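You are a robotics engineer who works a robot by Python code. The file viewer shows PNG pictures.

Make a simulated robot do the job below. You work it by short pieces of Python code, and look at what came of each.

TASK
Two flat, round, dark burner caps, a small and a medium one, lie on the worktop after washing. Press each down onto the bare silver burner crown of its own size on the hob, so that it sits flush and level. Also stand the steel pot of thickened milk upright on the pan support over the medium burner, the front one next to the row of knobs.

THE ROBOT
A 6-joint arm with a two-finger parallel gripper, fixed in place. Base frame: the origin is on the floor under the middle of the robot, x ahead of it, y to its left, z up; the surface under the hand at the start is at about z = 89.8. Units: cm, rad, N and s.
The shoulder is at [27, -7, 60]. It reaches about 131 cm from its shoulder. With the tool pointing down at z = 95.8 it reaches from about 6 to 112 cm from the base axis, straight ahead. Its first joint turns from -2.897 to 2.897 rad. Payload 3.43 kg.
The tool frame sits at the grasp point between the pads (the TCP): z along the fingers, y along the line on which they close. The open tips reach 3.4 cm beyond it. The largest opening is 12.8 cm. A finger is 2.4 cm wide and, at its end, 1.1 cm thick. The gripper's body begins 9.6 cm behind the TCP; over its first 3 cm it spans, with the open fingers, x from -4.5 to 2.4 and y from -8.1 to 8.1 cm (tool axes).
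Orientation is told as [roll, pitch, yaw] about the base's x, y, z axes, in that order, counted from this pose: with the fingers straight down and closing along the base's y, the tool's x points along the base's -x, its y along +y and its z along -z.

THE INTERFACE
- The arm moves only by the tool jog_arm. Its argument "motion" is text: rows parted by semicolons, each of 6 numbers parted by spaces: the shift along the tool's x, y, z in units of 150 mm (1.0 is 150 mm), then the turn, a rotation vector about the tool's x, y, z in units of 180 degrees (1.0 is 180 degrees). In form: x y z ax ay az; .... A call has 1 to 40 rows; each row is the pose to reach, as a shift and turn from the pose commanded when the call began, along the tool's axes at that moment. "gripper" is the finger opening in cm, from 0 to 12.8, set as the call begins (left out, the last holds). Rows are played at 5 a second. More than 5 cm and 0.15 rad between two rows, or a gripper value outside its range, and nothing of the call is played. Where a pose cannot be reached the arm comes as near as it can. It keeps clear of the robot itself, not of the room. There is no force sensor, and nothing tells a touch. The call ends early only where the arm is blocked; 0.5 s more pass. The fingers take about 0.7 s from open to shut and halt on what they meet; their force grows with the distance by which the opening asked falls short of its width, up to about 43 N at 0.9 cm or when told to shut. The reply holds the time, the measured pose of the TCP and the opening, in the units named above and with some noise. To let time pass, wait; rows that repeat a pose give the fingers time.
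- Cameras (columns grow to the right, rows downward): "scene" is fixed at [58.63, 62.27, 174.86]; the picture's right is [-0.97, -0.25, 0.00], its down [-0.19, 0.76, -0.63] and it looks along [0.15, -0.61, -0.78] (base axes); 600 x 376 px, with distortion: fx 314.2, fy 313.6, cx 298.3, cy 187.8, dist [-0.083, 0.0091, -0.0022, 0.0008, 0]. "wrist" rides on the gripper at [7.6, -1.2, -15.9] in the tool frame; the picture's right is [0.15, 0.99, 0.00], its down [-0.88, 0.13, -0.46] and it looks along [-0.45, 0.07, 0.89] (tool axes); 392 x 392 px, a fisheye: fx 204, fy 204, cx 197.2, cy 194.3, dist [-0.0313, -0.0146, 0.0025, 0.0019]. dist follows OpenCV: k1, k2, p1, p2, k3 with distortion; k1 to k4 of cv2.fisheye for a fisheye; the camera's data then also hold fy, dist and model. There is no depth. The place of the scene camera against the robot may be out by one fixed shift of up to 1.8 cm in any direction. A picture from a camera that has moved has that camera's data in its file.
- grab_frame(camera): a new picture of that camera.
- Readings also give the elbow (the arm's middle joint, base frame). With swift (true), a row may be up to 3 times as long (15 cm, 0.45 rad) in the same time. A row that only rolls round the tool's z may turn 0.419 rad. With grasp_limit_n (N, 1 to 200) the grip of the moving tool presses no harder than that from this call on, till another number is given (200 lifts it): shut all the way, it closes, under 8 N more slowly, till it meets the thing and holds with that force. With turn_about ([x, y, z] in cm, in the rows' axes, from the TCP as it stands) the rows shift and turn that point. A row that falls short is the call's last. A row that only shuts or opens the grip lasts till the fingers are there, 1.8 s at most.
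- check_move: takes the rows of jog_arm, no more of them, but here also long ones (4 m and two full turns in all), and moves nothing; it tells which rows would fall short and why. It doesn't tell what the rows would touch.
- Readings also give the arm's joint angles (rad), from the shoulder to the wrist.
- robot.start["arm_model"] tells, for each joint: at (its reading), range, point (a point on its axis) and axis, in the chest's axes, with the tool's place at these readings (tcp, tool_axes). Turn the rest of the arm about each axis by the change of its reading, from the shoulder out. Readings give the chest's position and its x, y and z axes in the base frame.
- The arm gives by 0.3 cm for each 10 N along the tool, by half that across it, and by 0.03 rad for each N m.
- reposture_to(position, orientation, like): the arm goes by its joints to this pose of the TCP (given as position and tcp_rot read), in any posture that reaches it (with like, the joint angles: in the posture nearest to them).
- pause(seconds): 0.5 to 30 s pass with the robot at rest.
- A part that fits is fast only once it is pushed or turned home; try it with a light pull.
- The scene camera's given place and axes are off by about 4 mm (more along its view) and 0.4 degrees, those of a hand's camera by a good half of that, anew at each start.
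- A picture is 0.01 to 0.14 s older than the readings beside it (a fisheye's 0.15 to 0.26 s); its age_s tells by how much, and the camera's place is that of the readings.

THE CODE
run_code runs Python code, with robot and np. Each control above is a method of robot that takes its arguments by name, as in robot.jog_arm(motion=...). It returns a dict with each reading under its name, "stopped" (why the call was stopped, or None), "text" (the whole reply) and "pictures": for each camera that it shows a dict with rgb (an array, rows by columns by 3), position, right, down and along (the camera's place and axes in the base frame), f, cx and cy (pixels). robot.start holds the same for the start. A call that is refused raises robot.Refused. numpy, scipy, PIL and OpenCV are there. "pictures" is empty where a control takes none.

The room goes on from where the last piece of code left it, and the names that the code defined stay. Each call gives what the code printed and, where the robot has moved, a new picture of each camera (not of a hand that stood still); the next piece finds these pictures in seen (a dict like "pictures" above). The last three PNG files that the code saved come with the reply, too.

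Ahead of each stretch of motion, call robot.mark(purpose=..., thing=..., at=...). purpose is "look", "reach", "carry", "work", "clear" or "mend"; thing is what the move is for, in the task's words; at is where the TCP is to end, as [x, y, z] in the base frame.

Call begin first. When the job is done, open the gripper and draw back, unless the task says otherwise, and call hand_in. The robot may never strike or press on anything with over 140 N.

Request:
begin()

```text
The code runs in /workdir/runs/start0.
time: 0.0
position: [61.55, -34.56, 113.27]
tcp_rot: [0.0, -0.001, -0.001]
grip_width: 12.82
joint angles: [0.674, -0.08, 0.0, 1.293, 0.0, 1.929, -0.674]
elbow: [27.05, -7.22, 117.34]
chest position: [27.13, 0.0, 59.76]
chest axes: [[1.0, 0.0, -0.0013], [0.0, 1.0, 0.0012], [0.0013, -0.0012, 1.0]]
at 0 s; pictures: scene, wrist
```

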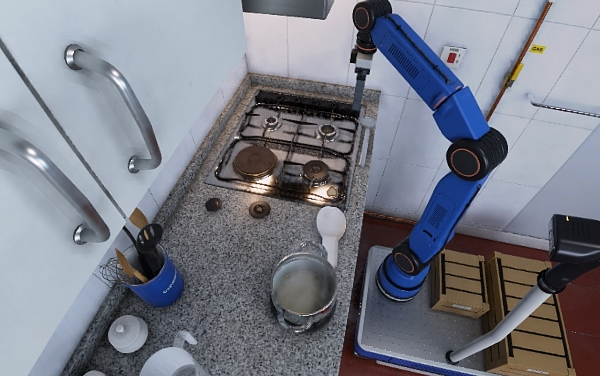

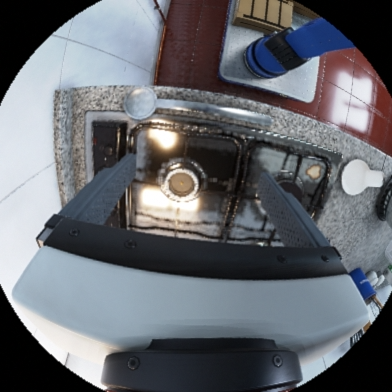

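```python
import cv2, json
from PIL import Image
s=robot.start
for k,v in s.items():
    if k not in('pictures',): print(k, v if k!='text' else '')
for k,p in s['pictures'].items():
    print(k,{a:b for a,b in p.items() if a!='rgb'})
def sv(name,img,box=None,sc=3):
    if box: img=img[box[1]:box[3],box[0]:box[2]]
    Image.fromarray(cv2.resize(img,None,fx=sc,fy=sc,interpolation=cv2.INTER_CUBIC)).save(name)
sv('a.png',s['pictures']['scene']['rgb'],(190,70,400,230),6)
sv('b.png',s['pictures']['scene']['rgb'],(240,190,380,360),6)
sv('c.png',s['pictures']['wrist']['rgb'],None,3)
```

```text
stopped None
text 
time 0.0
position [61.55, -34.56, 113.27]
tcp_rot [0.0, -0.001, -0.001]
grip_width 12.82
joint angles [0.674, -0.08, 0.0, 1.293, 0.0, 1.929, -0.674]
elbow [27.05, -7.22, 117.34]
chest position [27.13, 0.0, 59.76]
chest axes [[1.0, 0.0, -0.0013], [0.0, 1.0, 0.0012], [0.0013, -0.0012, 1.0]]
arm_model {'at': [0.67387, -0.08081, 0.0, 1.29329, 0.00035, 1.92789, -0.67405], 'range': [[-2.86234, 2.86234], [-1.46608, 2.05949], [0.0, 0.0], [0.03491, 2.56563], [-2.86234, 2.86234], [-2.00713, 2.00713], [-3.00197, 3.00197]], 'point': [[-0.06, -6.95, -16.33], [-0.08, -6.93, 0.17], [-1.19, -6.04, 17.28], [-0.27, -6.77, 57.58], [9.91, -14.89, 67.28], [34.15, -34.26, 78.96], [34.17, -34.27, 71.96]], 'axis': [[0.0013, -0.0012, -1.0], [0.624, 0.7814, -0.0001], [0.0, 0.0, 0.0], [0.624, 0.7814, -0.0001], [0.7313, -0.584, 0.3523], [0.6239, 0.7815, 0.0002], [0.0024, -0.0017, -1.0]], 'slides': [False, False, False, False, False, False, False], 'tcp': [34.22, -34.3, 53.86], 'tool_axes': [[-1.0, -0.0003, -0.0024], [-0.0003, 1.0, -0.0017], [0.0024, -0.0017, -1.0]]}
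scene {'position': array([ 58.63,  62.27, 174.86]), 'right': array([-0.9695, -0.2452,  0.    ]), 'down': array([-0.1912,  0.756 , -0.6261]), 'along': array([ 0.1535, -0.607 , -0.7798]), 'f': 314.2, 'cx': 298.3, 'cy': 187.8, 'fy': 313.6, 'dist': array([-0.083 ,  0.0091, -0.0022,  0.0008,  0.    ]), 'model': 'radial', 'age_s': 0.112}
wrist {'position': array([ 53.86, -35.74, 129.44]), 'right': array([-1.473e-01,  9.891e-01,  4.000e-04]), 'down': array([0.8801, 0.1308, 0.4564]), 'along': array([ 0.4514,  0.0676, -0.8898]), 'f': 204.0, 'cx': 197.2, 'cy': 194.3, 'fy': 204.0, 'dist': array([-0.0313, -0.0146,  0.0025,  0.0019]), 'model': 'fisheye', 'age_s': 0.233}
at 0 s; pictures: a.png, b.png, c.png
```

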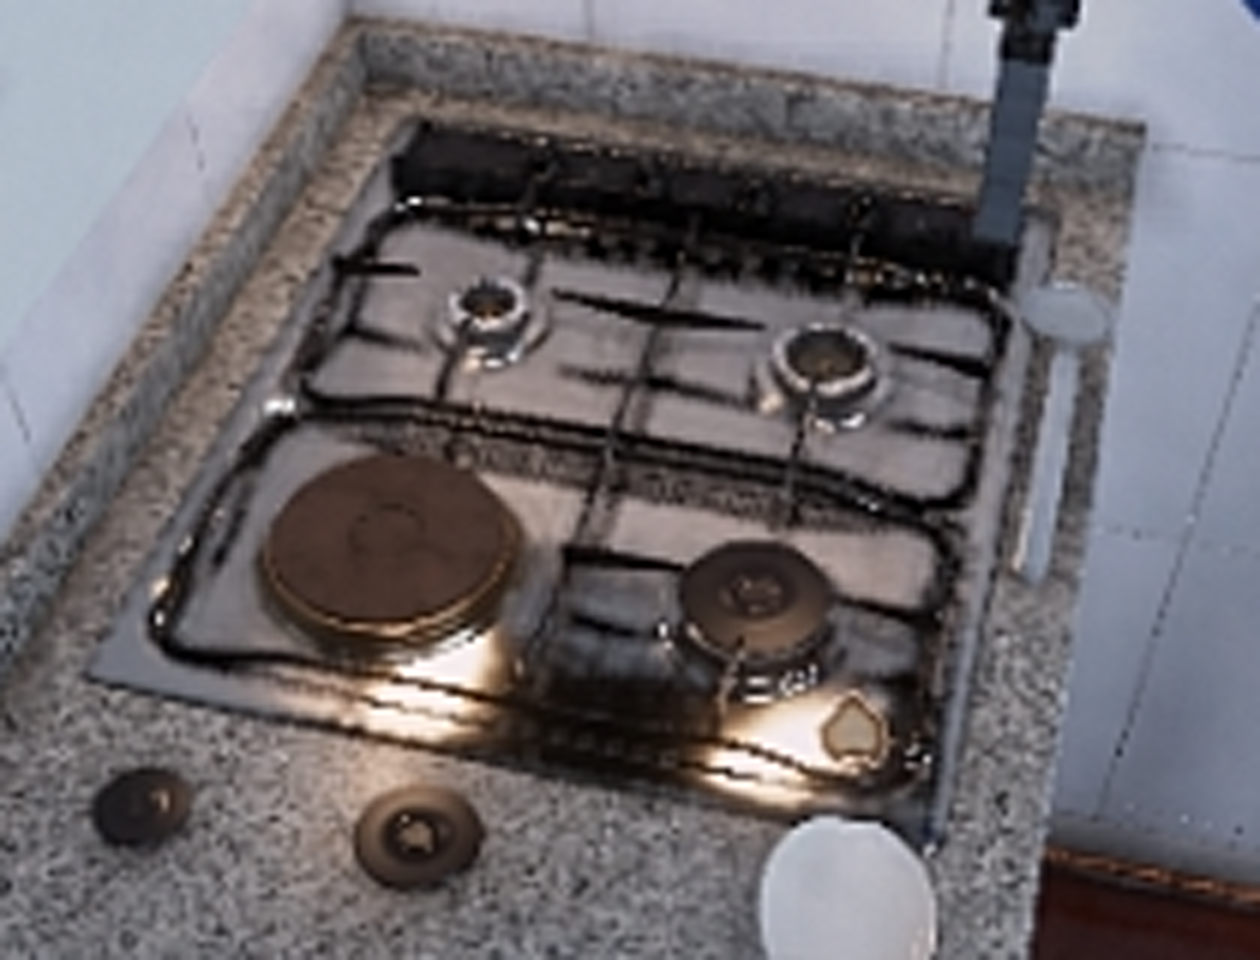

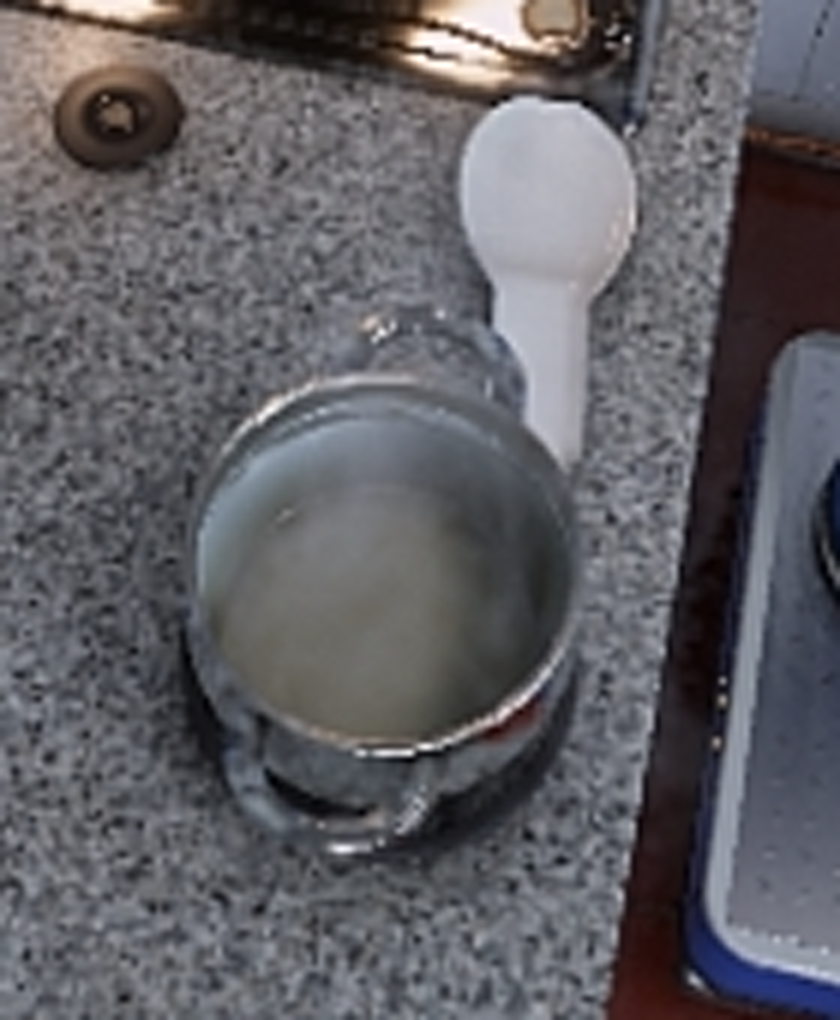

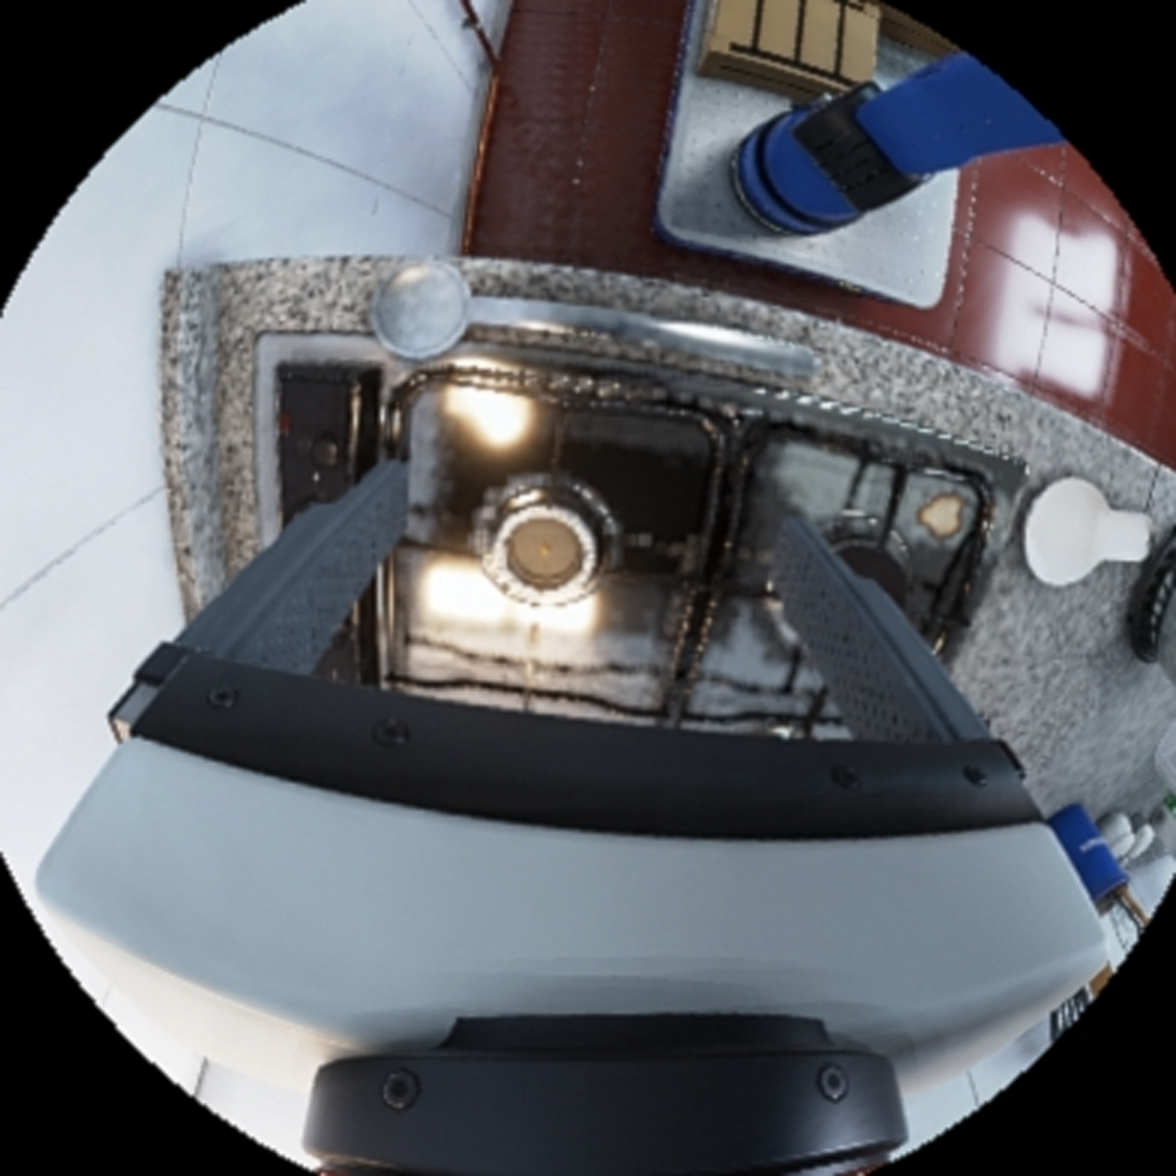

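```python
def avg(cam,n=8):
    fr=[robot.grab_frame(camera=cam)['pictures'][cam] for _ in range(n)]
    p=dict(fr[-1]); p['rgb']=np.mean([f['rgb'].astype(float) for f in fr],0).round().astype(np.uint8)
    for k in ('position','right','down','along'): p[k]=np.mean([f[k] for f in fr],0)
    return p
def Kof(p): return np.array([[p['f'],0,p['cx']],[0,p.get('fy',p['f']),p['cy']],[0,0,1.]])
def Rof(p): return np.array([p['right'],p['down'],p['along']],float)
def ray(p,uv):
    uv=np.array(uv,float).reshape(-1,1,2)
    if p['model']=='fisheye': n=cv2.fisheye.undistortPoints(uv,Kof(p),np.array(p['dist'],float))
    else: n=cv2.undistortPoints(uv,Kof(p),np.array(p['dist'],float))
    n=n.reshape(-1,2); d=np.c_[n,np.ones(len(n))]@Rof(p)
    return d/np.linalg.norm(d,axis=1)[:,None]
def onz(p,uv,z):
    d=ray(p,uv); o=np.array(p['position']); return np.squeeze(o+d*((z-o[2])/d[:,2])[:,None])
def proj(p,P):
    P=np.array(P,float).reshape(-1,3); c=(P-p['position'])@Rof(p).T
    if p['model']=='fisheye':
        r=np.hypot(c[:,0],c[:,1]); th=np.arctan2(r,c[:,2]); k=p['dist']
        td=th*(1+k[0]*th**2+k[1]*th**4+k[2]*th**6+k[3]*th**8)
        s=td/np.maximum(r,1e-9)
        return np.c_[p['f']*c[:,0]*s+p['cx'],p['fy']*c[:,1]*s+p['cy']]
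    return cv2.projectPoints(c,np.zeros(3),np.zeros(3),Kof(p),np.array(p['dist'],float))[0].reshape(-1,2)
def tri(obs):
    A=np.zeros((3,3));b=np.zeros(3);L=[]
    for p,uv in obs:
        d=ray(p,uv)[0];M=np.eye(3)-np.outer(d,d);A+=M;b+=M@p['position'];L.append((M,p['position']))
    X=np.linalg.solve(A,b);return X,[round(float(np.linalg.norm(M@(X-o))),2) for M,o in L]
def ortho(p,z,x0,x1,y0,y1,s=20,grid=5,name=None,gam=1.0):
    # picture: up=+x, left=+y
    xs=x1-(np.arange(int((x1-x0)*s))+.5)/s; ys=y1-(np.arange(int((y1-y0)*s))+.5)/s
    Y,X=np.meshgrid(ys,xs)
    uv=proj(p,np.c_[X.ravel(),Y.ravel(),np.full(X.size,z)]).astype(np.float32)
    im=cv2.remap(p['rgb'],uv[:,0].reshape(X.shape),uv[:,1].reshape(X.shape),cv2.INTER_CUBIC)
    im=(255*(im/255.)**gam).astype(np.uint8)
    if grid:
        for x in np.arange(np.ceil(x0/grid)*grid,x1,grid):
            for y in np.arange(np.ceil(y0/grid)*grid,y1,grid):
                cv2.drawMarker(im,(int((y1-y)*s),int((x1-x)*s)),(0,255,0),cv2.MARKER_CROSS,7,1)
            cv2.putText(im,'%g'%x,(2,int((x1-x)*s)+4),0,0.45,(255,255,0),1)
        for y in np.arange(np.ceil(y0/grid)*grid,y1,grid):
            cv2.putText(im,'%g'%y,(int((y1-y)*s)-10,12),0,0.45,(255,255,0),1)
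    if name: Image.fromarray(im).save(name)
    return im
S0=avg('scene',12); W0=avg('wrist',12)
ortho(S0,89.8,40,110,-65,35,12,name='a.png',gam=.8)
ortho(W0,93,45,90,-60,0,20,name='b.png',gam=.8)
sv('c.png',S0['rgb'],None,2.5)
```

```text
at 0 s; pictures: a.png, b.png, c.png
```

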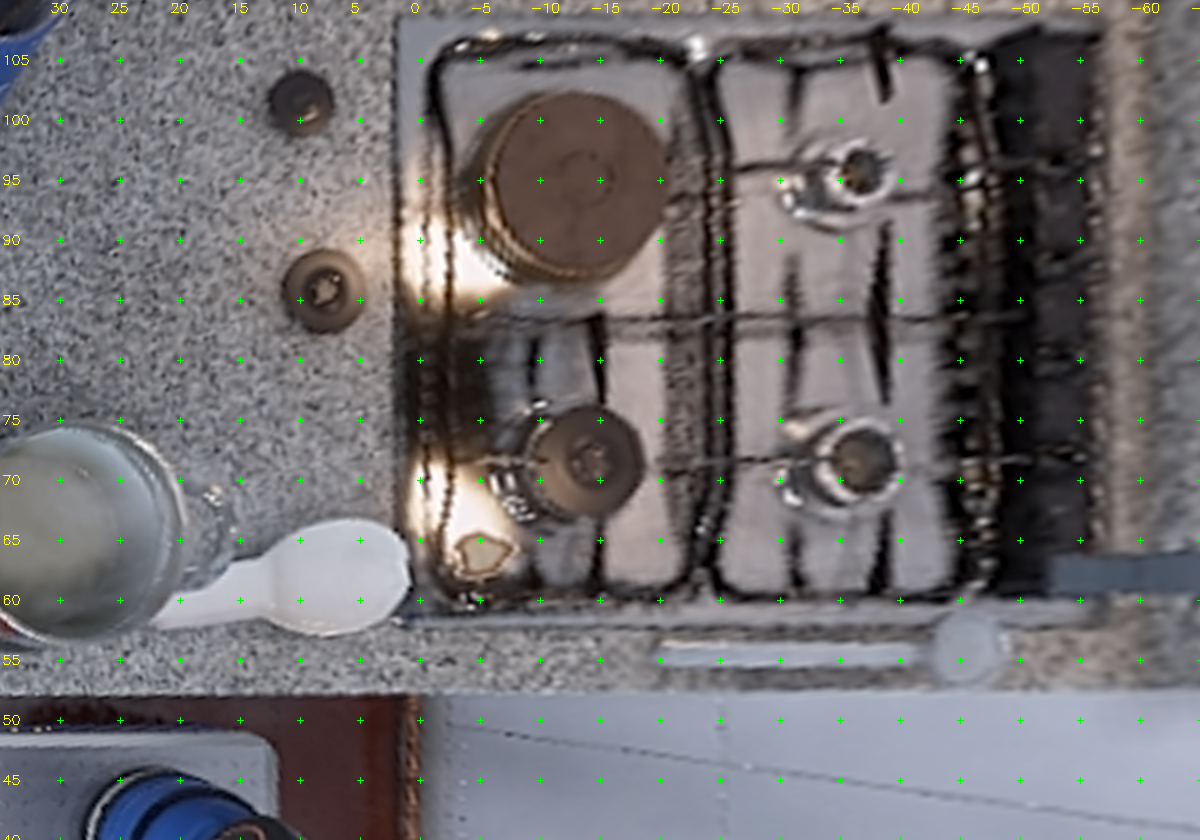

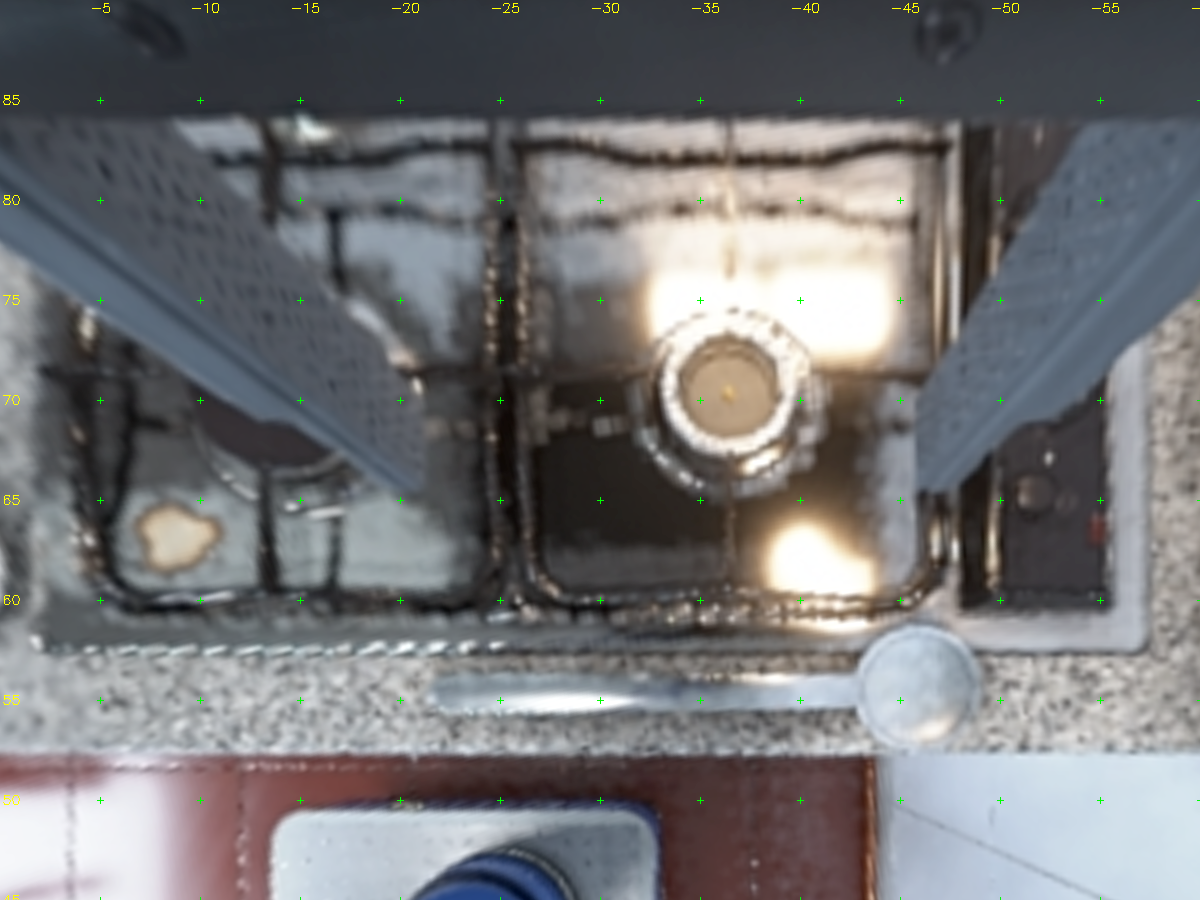

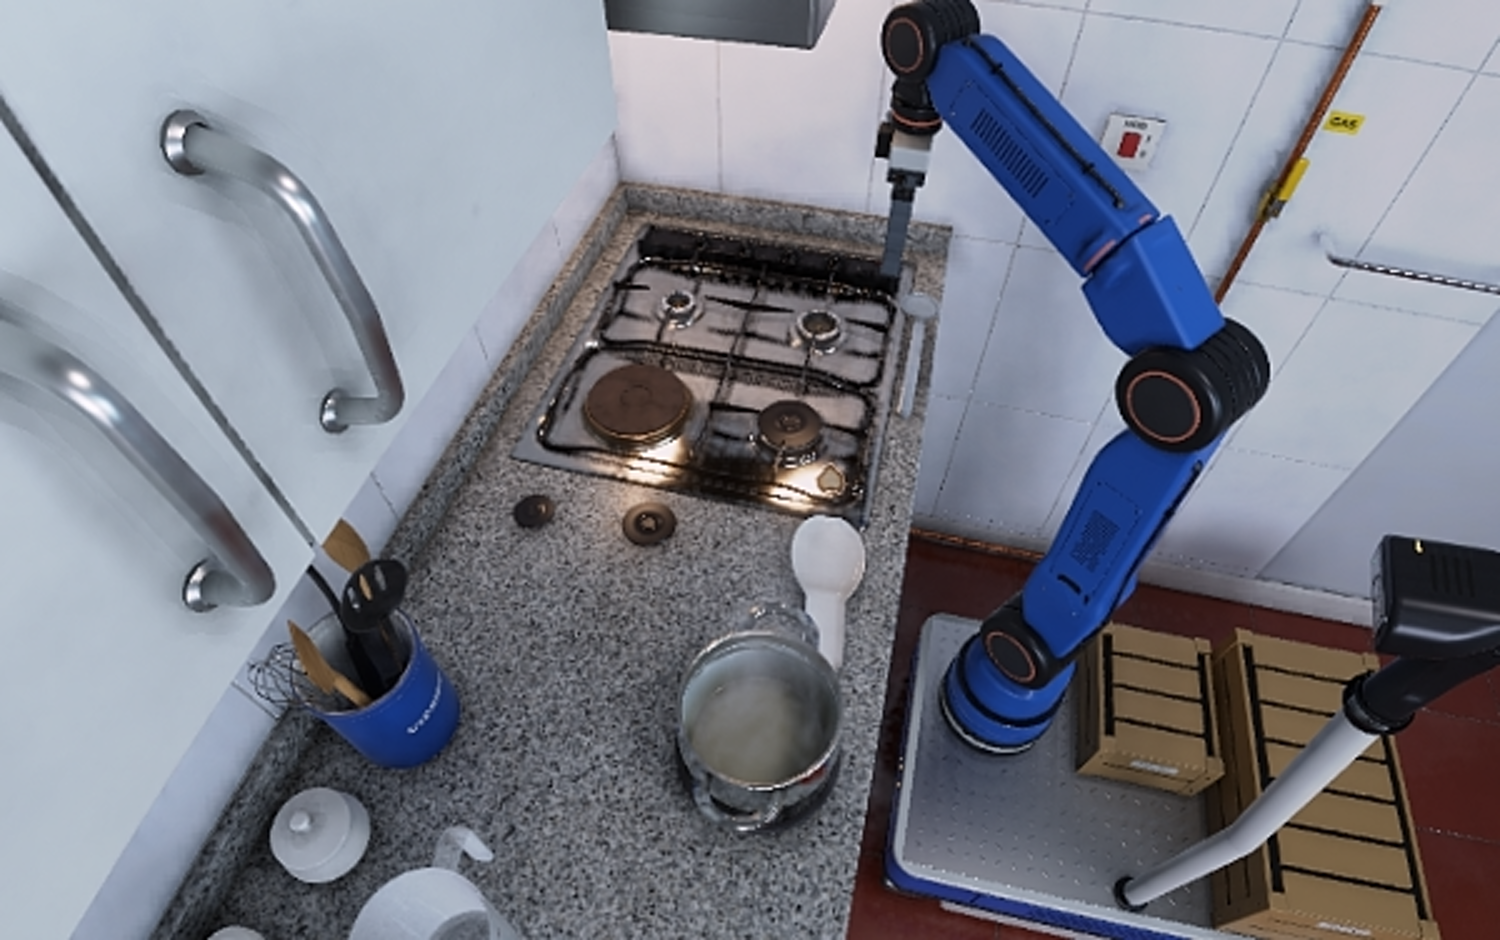

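```python
def zoom(p,box,sc,name,gam=1.0,step=10,marks=None):
    img=p['rgb'][box[1]:box[3],box[0]:box[2]]
    im=cv2.resize(img,None,fx=sc,fy=sc,interpolation=cv2.INTER_CUBIC)
    im=(255*(im/255.)**gam).astype(np.uint8)
    f=lambda u,v:(int(round((u-box[0]+.5)*sc-.5)),int(round((v-box[1]+.5)*sc-.5)))
    if step:
      for u in range(-(-box[0]//step)*step,box[2],step):
        cv2.putText(im,str(u),(f(u,0)[0]-12,12),0,0.4,(255,255,0),1)
        for v in range(-(-box[1]//step)*step,box[3],step):
            cv2.drawMarker(im,f(u,v),(0,255,0),cv2.MARKER_CROSS,5,1)
      for v in range(-(-box[1]//step)*step,box[3],step):
        cv2.putText(im,str(v),(2,f(0,v)[1]+4),0,0.4,(255,255,0),1)
    if marks is not None:
        for u,v in marks: cv2.circle(im,f(u,v),1,(255,0,0),-1)
    Image.fromarray(im).save(name); return im
zoom(S0,(290,0,400,240),5,'a.png',.8)
zoom(W0,(40,70,392,260),4,'b.png',.8)
ortho(W0,87,45,90,-70,25,13,name='c.png',gam=.8)
```

```text
at 0 s; pictures: a.png, b.png, c.png
```

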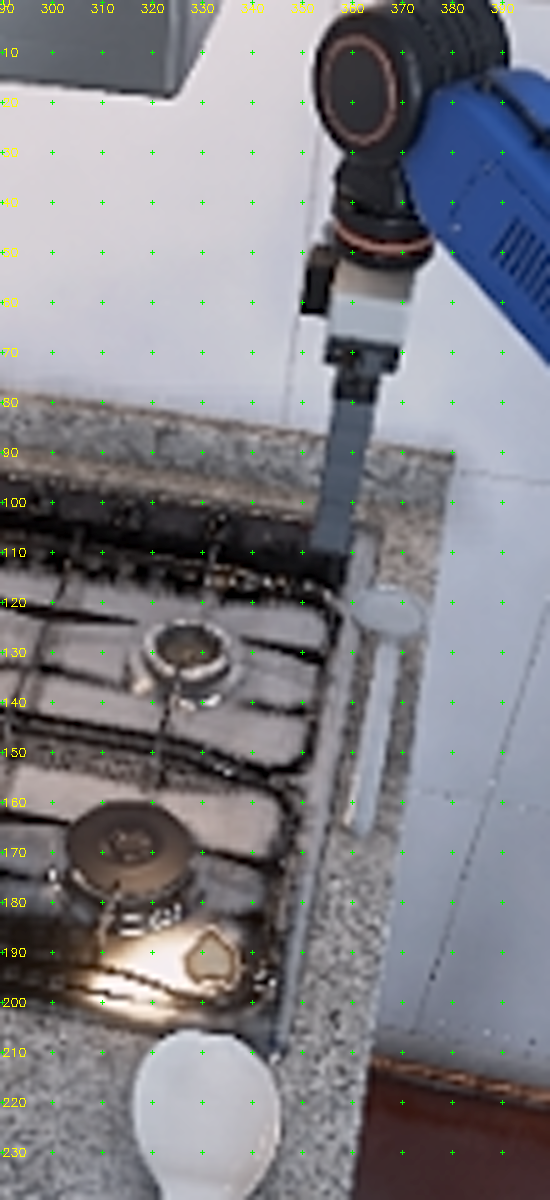

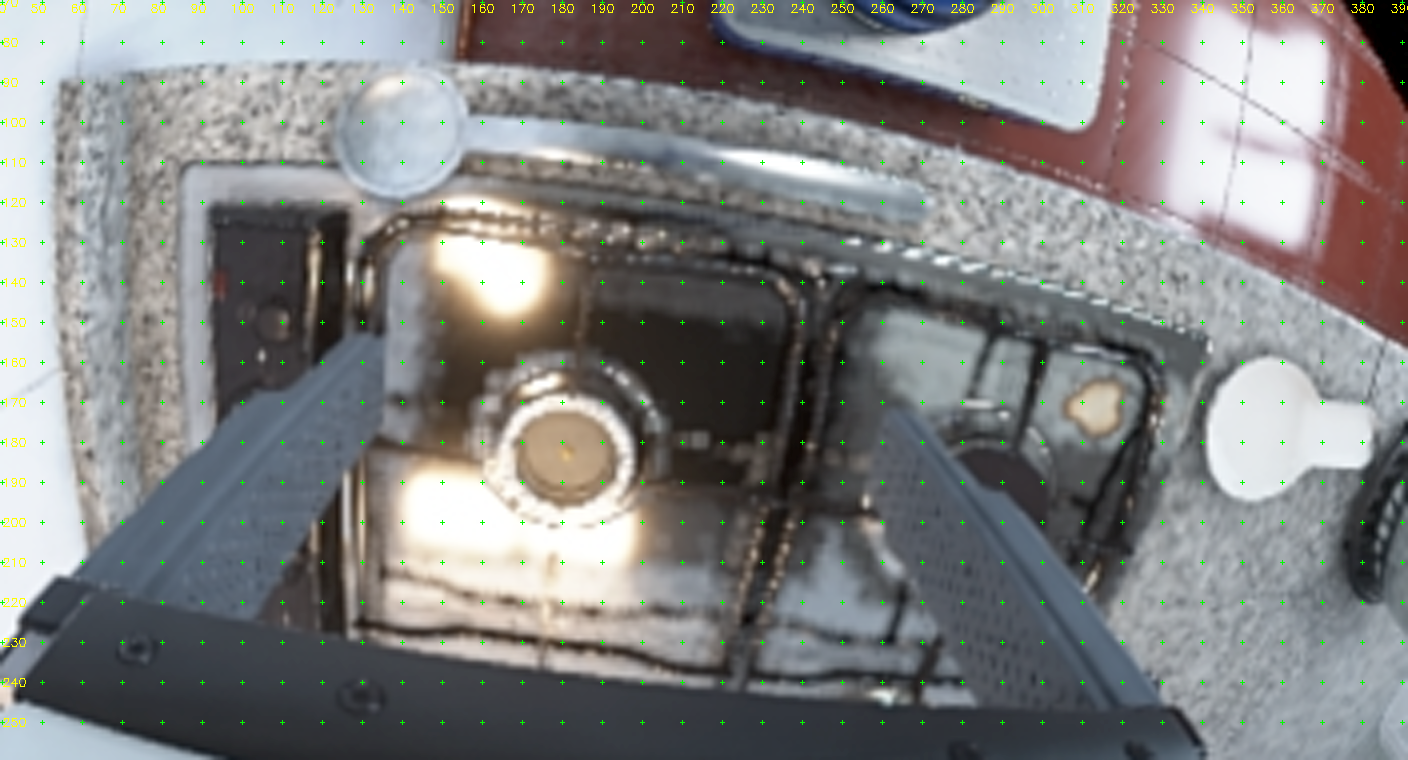

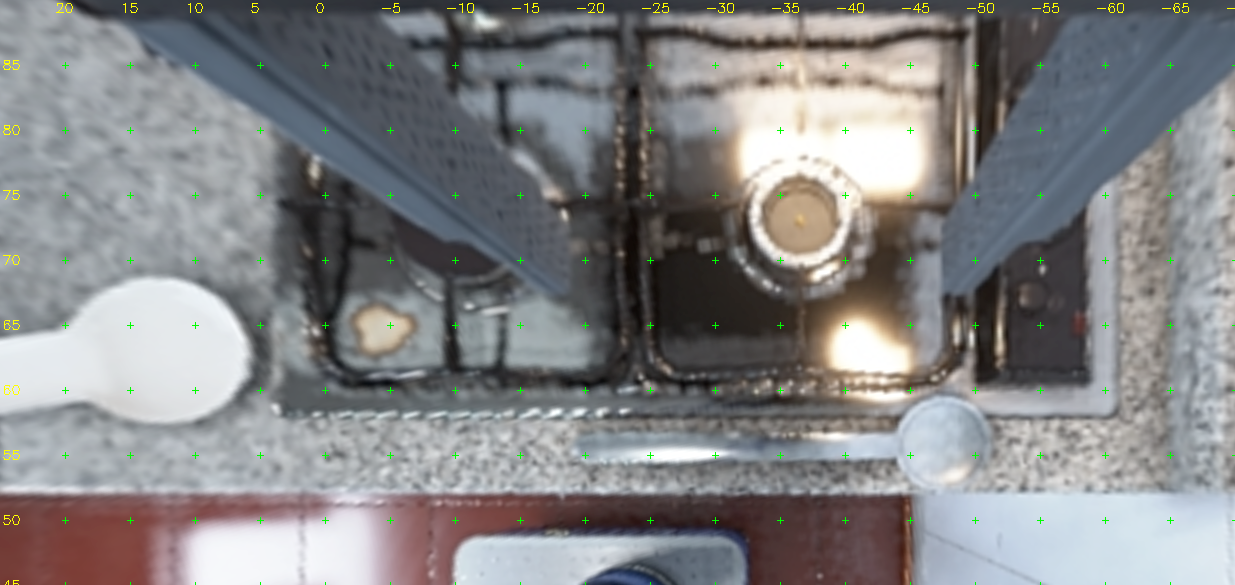

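```python
print('stain',tri([(S0,(331.7,191.5)),(W0,(313,171.5))]))
print('crown',tri([(S0,(327,129)),(W0,(181,184))]))
print('ladle',tri([(S0,(367.3,122)),(W0,(139.5,103))]))
print('ladle end',tri([(S0,(361.5,166)),(W0,(272,120))]))
print('hob corner',tri([(S0,(344.5,211)),(W0,(342,155))]))
print('hob corner2',tri([(S0,(366,106)),(W0,(85,110))]))
print('upstand',tri([(S0,(380.5,90)),(W0,(54,89))]))
tcp=np.array(robot.start['position'])
pts=[]
for sy in (-1,1):
  for dx in (-1.2,1.2):
    for dy in (6.4,7.5):
      pts.append(tcp+[dx,sy*dy,-3.4])
print(np.c_[pts,proj(S0,pts),proj(W0,pts)].round(1))
print(proj(S0,[tcp+[0,0,25.1],tcp+[0,8.1,9.6],tcp+[4.5,8.1,9.6],tcp+[-2.4,8.1,9.6]]))
print(proj(S0,[[27.05,-7,60],[27.05,-7.22,117.34]]))
zoom(S0,(340,30,385,125),10,'a.png',.6,5,marks=proj(S0,pts))
```

```text
stain (array([64.06856323, -5.98285846, 88.83283285]), [0.18, 0.18])
crown (array([ 71.65793439, -36.46433164,  90.22296501]), [0.17, 0.17])
ladle (array([ 55.93509945, -47.11011693,  88.53343908]), [0.02, 0.02])
ladle end (array([ 55.22135621, -20.12948573,  89.30795587]), [0.06, 0.06])
hob corner (array([58.12574559,  1.48197209, 89.28027342]), [0.14, 0.14])
hob corner2 (array([ 57.76821735, -61.30242219,  86.35325704]), [0.11, 0.11])
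upstand (array([ 52.33134534, -67.27367821,  91.97037381]), [0.21, 0.21])
[[ 60.4 -41.  109.9 363.   84.8 137.5 156.3]
 [ 60.4 -42.1 109.9 363.4  83.2 127.5 155.2]
 [ 62.8 -41.  109.9 356.5  83.8 136.7 177.6]
 [ 62.8 -42.1 109.9 356.9  82.2 127.1 176.4]
 [ 60.4 -28.2 109.9 358.8 105.4 258.7 173.3]
 [ 60.4 -27.1 109.9 358.4 107.3 267.9 175. ]
 [ 62.8 -28.2 109.9 351.7 104.3 253.1 193.2]
 [ 62.8 -27.1 109.9 351.3 106.2 262.  194.5]]
[[371.21176058  10.58436128]
 [360.25868758  73.11124989]
 [345.68184068  71.05252215]
 [368.09909197  74.23581774]]
[[414.55151038 250.01072935]
 [475.72311773 148.62215473]]
at 0 s; pictures: a.png
```

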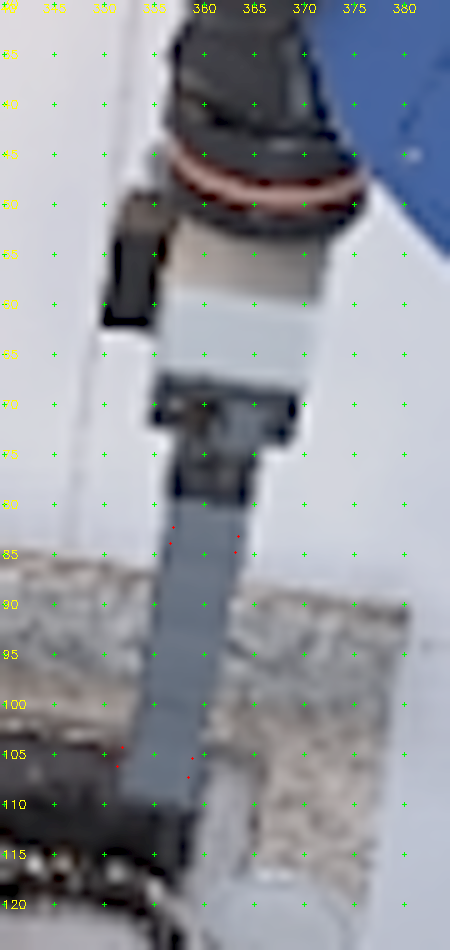

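```python
Sc=dict(S0); Sc['position']=S0['position']-1.2*S0['down']
for n,a,b in [('stain',(331.7,191.5),(313,171.5)),('crown',(327,129),(181,184)),('ladle end',(361.5,166),(272,120)),('hob corner',(344.5,211),(342,155))]:
    print(n,tri([(Sc,a),(W0,b)]))
ortho(Sc,89.6,75,130,-65,45,11,name='a.png',gam=.7)
zoom(S0,(195,188,280,228),14,'b.png',.7,5)
zoom(S0,(260,232,350,342),9,'c.png',.7,10)
r=[robot.grab_frame(camera='scene') for _ in range(8)]
print(np.array([x['position']+x['tcp_rot'] for x in r]))
print(r[0].keys())
```

```text
stain (array([64.05976401, -6.67811396, 89.77896247]), [0.04, 0.04])
crown (array([ 71.46957106, -36.52802036,  91.47718883]), [0.19, 0.19])
ladle end (array([ 55.32550209, -20.60097022,  90.50214064]), [0.21, 0.21])
hob corner (array([58.19644017,  0.67300751, 90.14847715]), [0.3, 0.3])
Traceback (most recent call last):
  File "code5", line 9, in <module>
    print(np.array([x['position']+x['tcp_rot'] for x in r]))
                    ~^^^^^^^^^^^^
KeyError: 'position'
at 0 s; pictures: a.png, b.png, c.png
```

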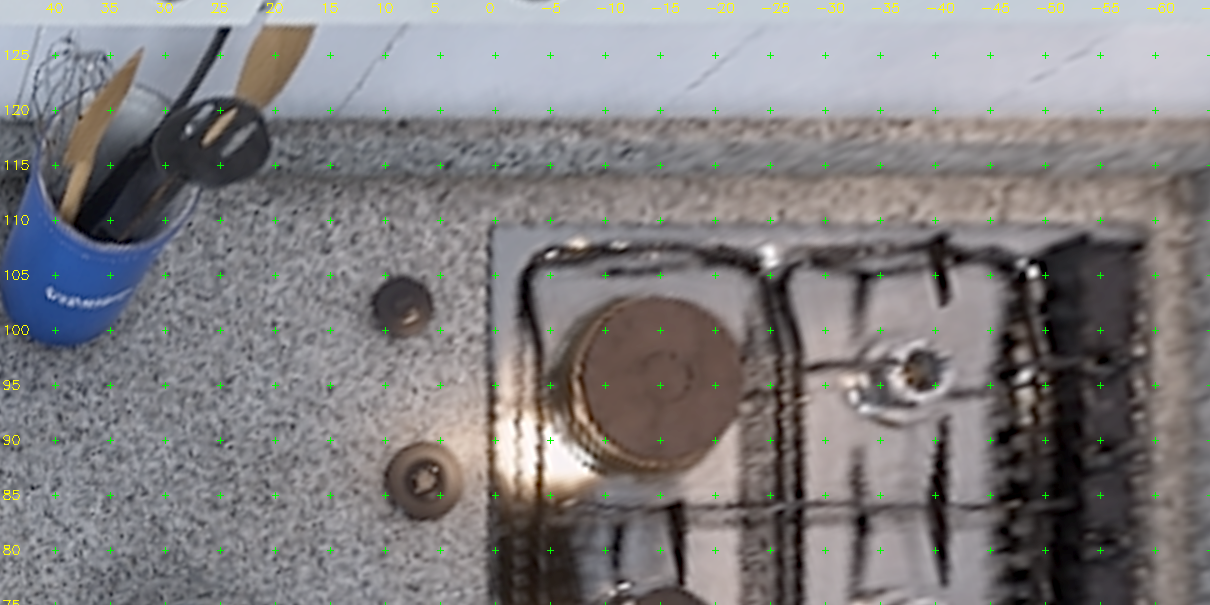

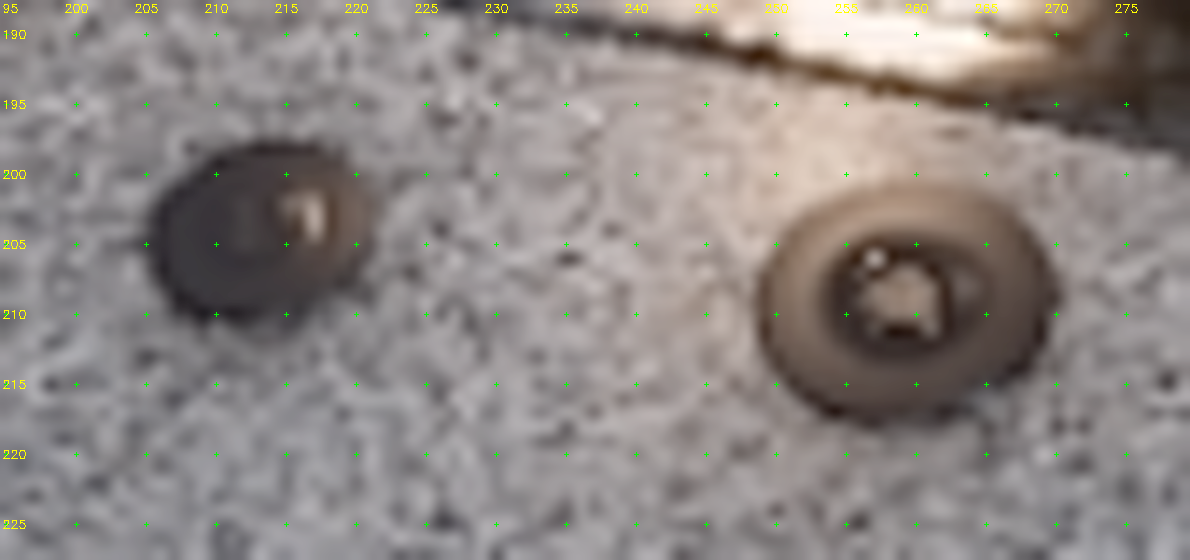

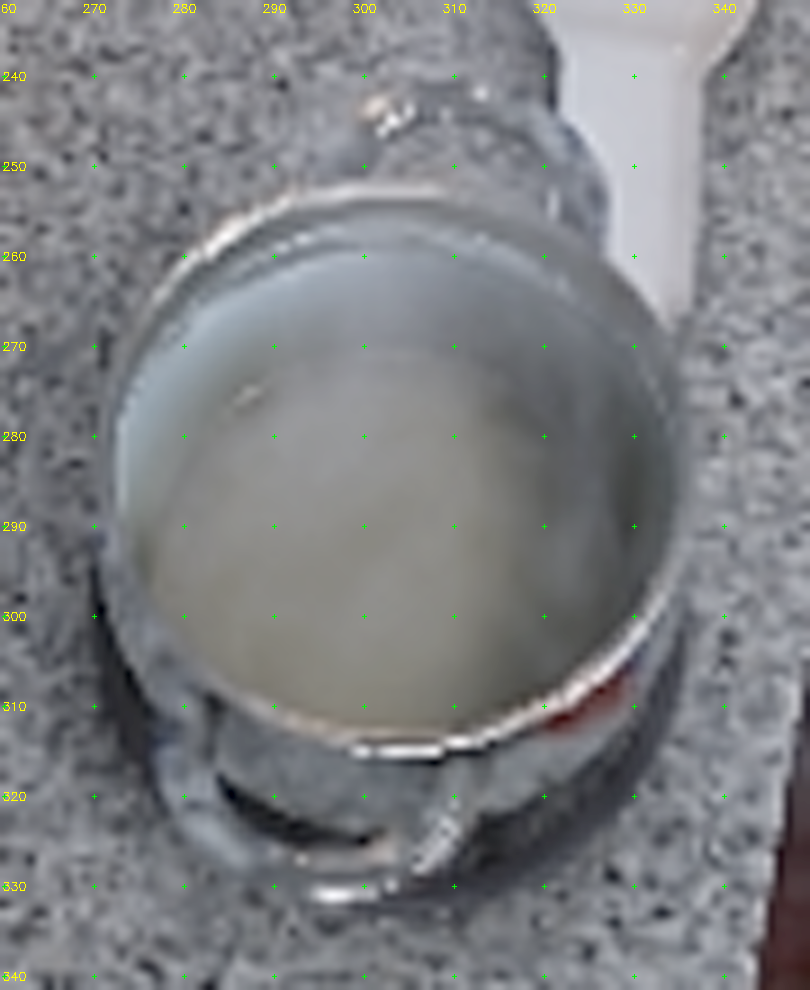

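```python
from scipy.spatial.transform import Rotation as Rot, Slerp
from math import comb
R0=np.diag([-1.,1,-1])
def Rrpy(r,p,y): return Rot.from_euler('xyz',[r,p,y]).as_matrix()@R0
cmd={'p':np.array(robot.start['position'],float),'R':Rrpy(0,0,0)}
def rows_for(poses):
    out=[]
    for p,R in poses:
        d=cmd['R'].T@(np.array(p)-cmd['p'])/15.; rv=Rot.from_matrix(cmd['R'].T@R).as_rotvec()/np.pi
        out.append(' '.join('%.5f'%v for v in np.r_[d,rv]))
    return '; '.join(out)
def path(ctrl,R=None,vmax=4.0,wmax=0.12,nmin=2,p0=None,R0_=None):
    p0=cmd['p'] if p0 is None else p0; Ra=cmd['R'] if R0_ is None else R0_
    R=Ra if R is None else R
    C=np.array([p0]+[list(c) for c in ctrl],float); n=len(C)-1
    t=np.linspace(0,1,400); B=sum(comb(n,i)*((1-t)**(n-i)*t**i)[:,None]*C[i] for i in range(n+1))
    L=np.r_[0,np.cumsum(np.linalg.norm(np.diff(B,axis=0),axis=1))]
    ang=Rot.from_matrix(Ra.T@R).magnitude()
    a=0.25
    N=max(nmin,int(np.ceil(max(L[-1]/vmax,ang/wmax)/(1-a))))
    u=np.linspace(0,1,2001); v=np.where(u<a,.5-.5*np.cos(np.pi*u/a),np.where(u>1-a,.5-.5*np.cos(np.pi*(1-u)/a),1)); s=np.cumsum(v); s=(s-s[0])/(s[-1]-s[0])
    ss=np.interp(np.arange(1,N+1)/N,u,s)
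    sl=Slerp([0,1],Rot.from_matrix([Ra,R]))
    P=np.array([np.interp(ss*L[-1],L,B[:,k]) for k in range(3)]).T if L[-1]>1e-6 else np.tile(C[-1],(N,1))
    return [(P[i],sl(min(1,ss[i])).as_matrix()) for i in range(N)]
log=[]
def play(poses,**kw):
    r=robot.jog_arm(motion=rows_for(poses),**kw)
    cmd['p']=np.array(poses[-1][0],float); cmd['R']=poses[-1][1]
    log.append(r)
    print('t',r['time'],'cmd',cmd['p'].round(2),'pos',r['position'],'rot',r['tcp_rot'],'grip',r['grip_width'],'stopped',r['stopped'])
    return r
Y45=Rrpy(0,0,np.pi/4)
ps=path([(65,-31,104.5),(88,-6,103.5),(100.3,6.8,101.5)],Y45)
print(len(ps)); print(robot.check_move(motion=rows_for(ps))['text'])
```

```text
20
every row is in reach
at 0 s; pictures: scene, wrist
```

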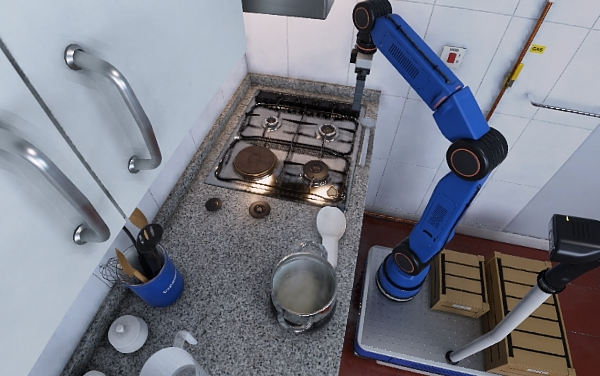

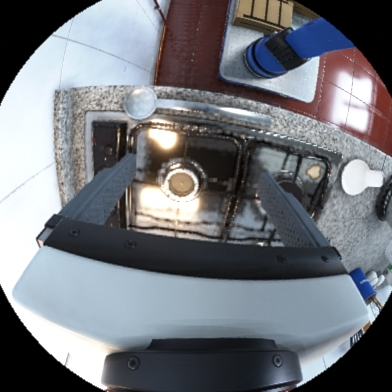

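```python
robot.mark(purpose='reach',thing='small burner cap',at=[102,8.5,93.1])
r=play(ps,gripper=8.5)
print(r['joint angles'],r['elbow'])
W1=avg('wrist',10); S1=avg('scene',6)
sv('a.png',W1['rgb'],None,3); sv('b.png',S1['rgb'],None,2.2)
ortho(W1,89.6,75,118,-12,30,24,name='c.png',gam=.9)
print({k:v for k,v in W1.items() if k!='rgb'})
```

```text
t 5.2 cmd [100.3   6.8 101.5] pos [100.11, 6.88, 101.83] rot [-0.002, 0.001, 0.782] grip 8.53 stopped None
[-0.188, 0.442, 0.0, 0.857, -0.003, 1.841, -0.595] [55.15, -1.83, 110.06]
{'position': array([ 95.55,   0.68, 117.82]), 'right': array([-0.8018,  0.5976, -0.0029]), 'down': array([0.5318, 0.7159, 0.4523]), 'along': array([ 0.2724,  0.3612, -0.8918]), 'f': 204.0, 'cx': 197.2, 'cy': 194.3, 'fy': 204.0, 'dist': array([-0.0313, -0.0146,  0.0025,  0.0019]), 'model': 'fisheye', 'age_s': 0.223}
at 5 s; pictures: scene, wrist, a.png, b.png, c.png
```

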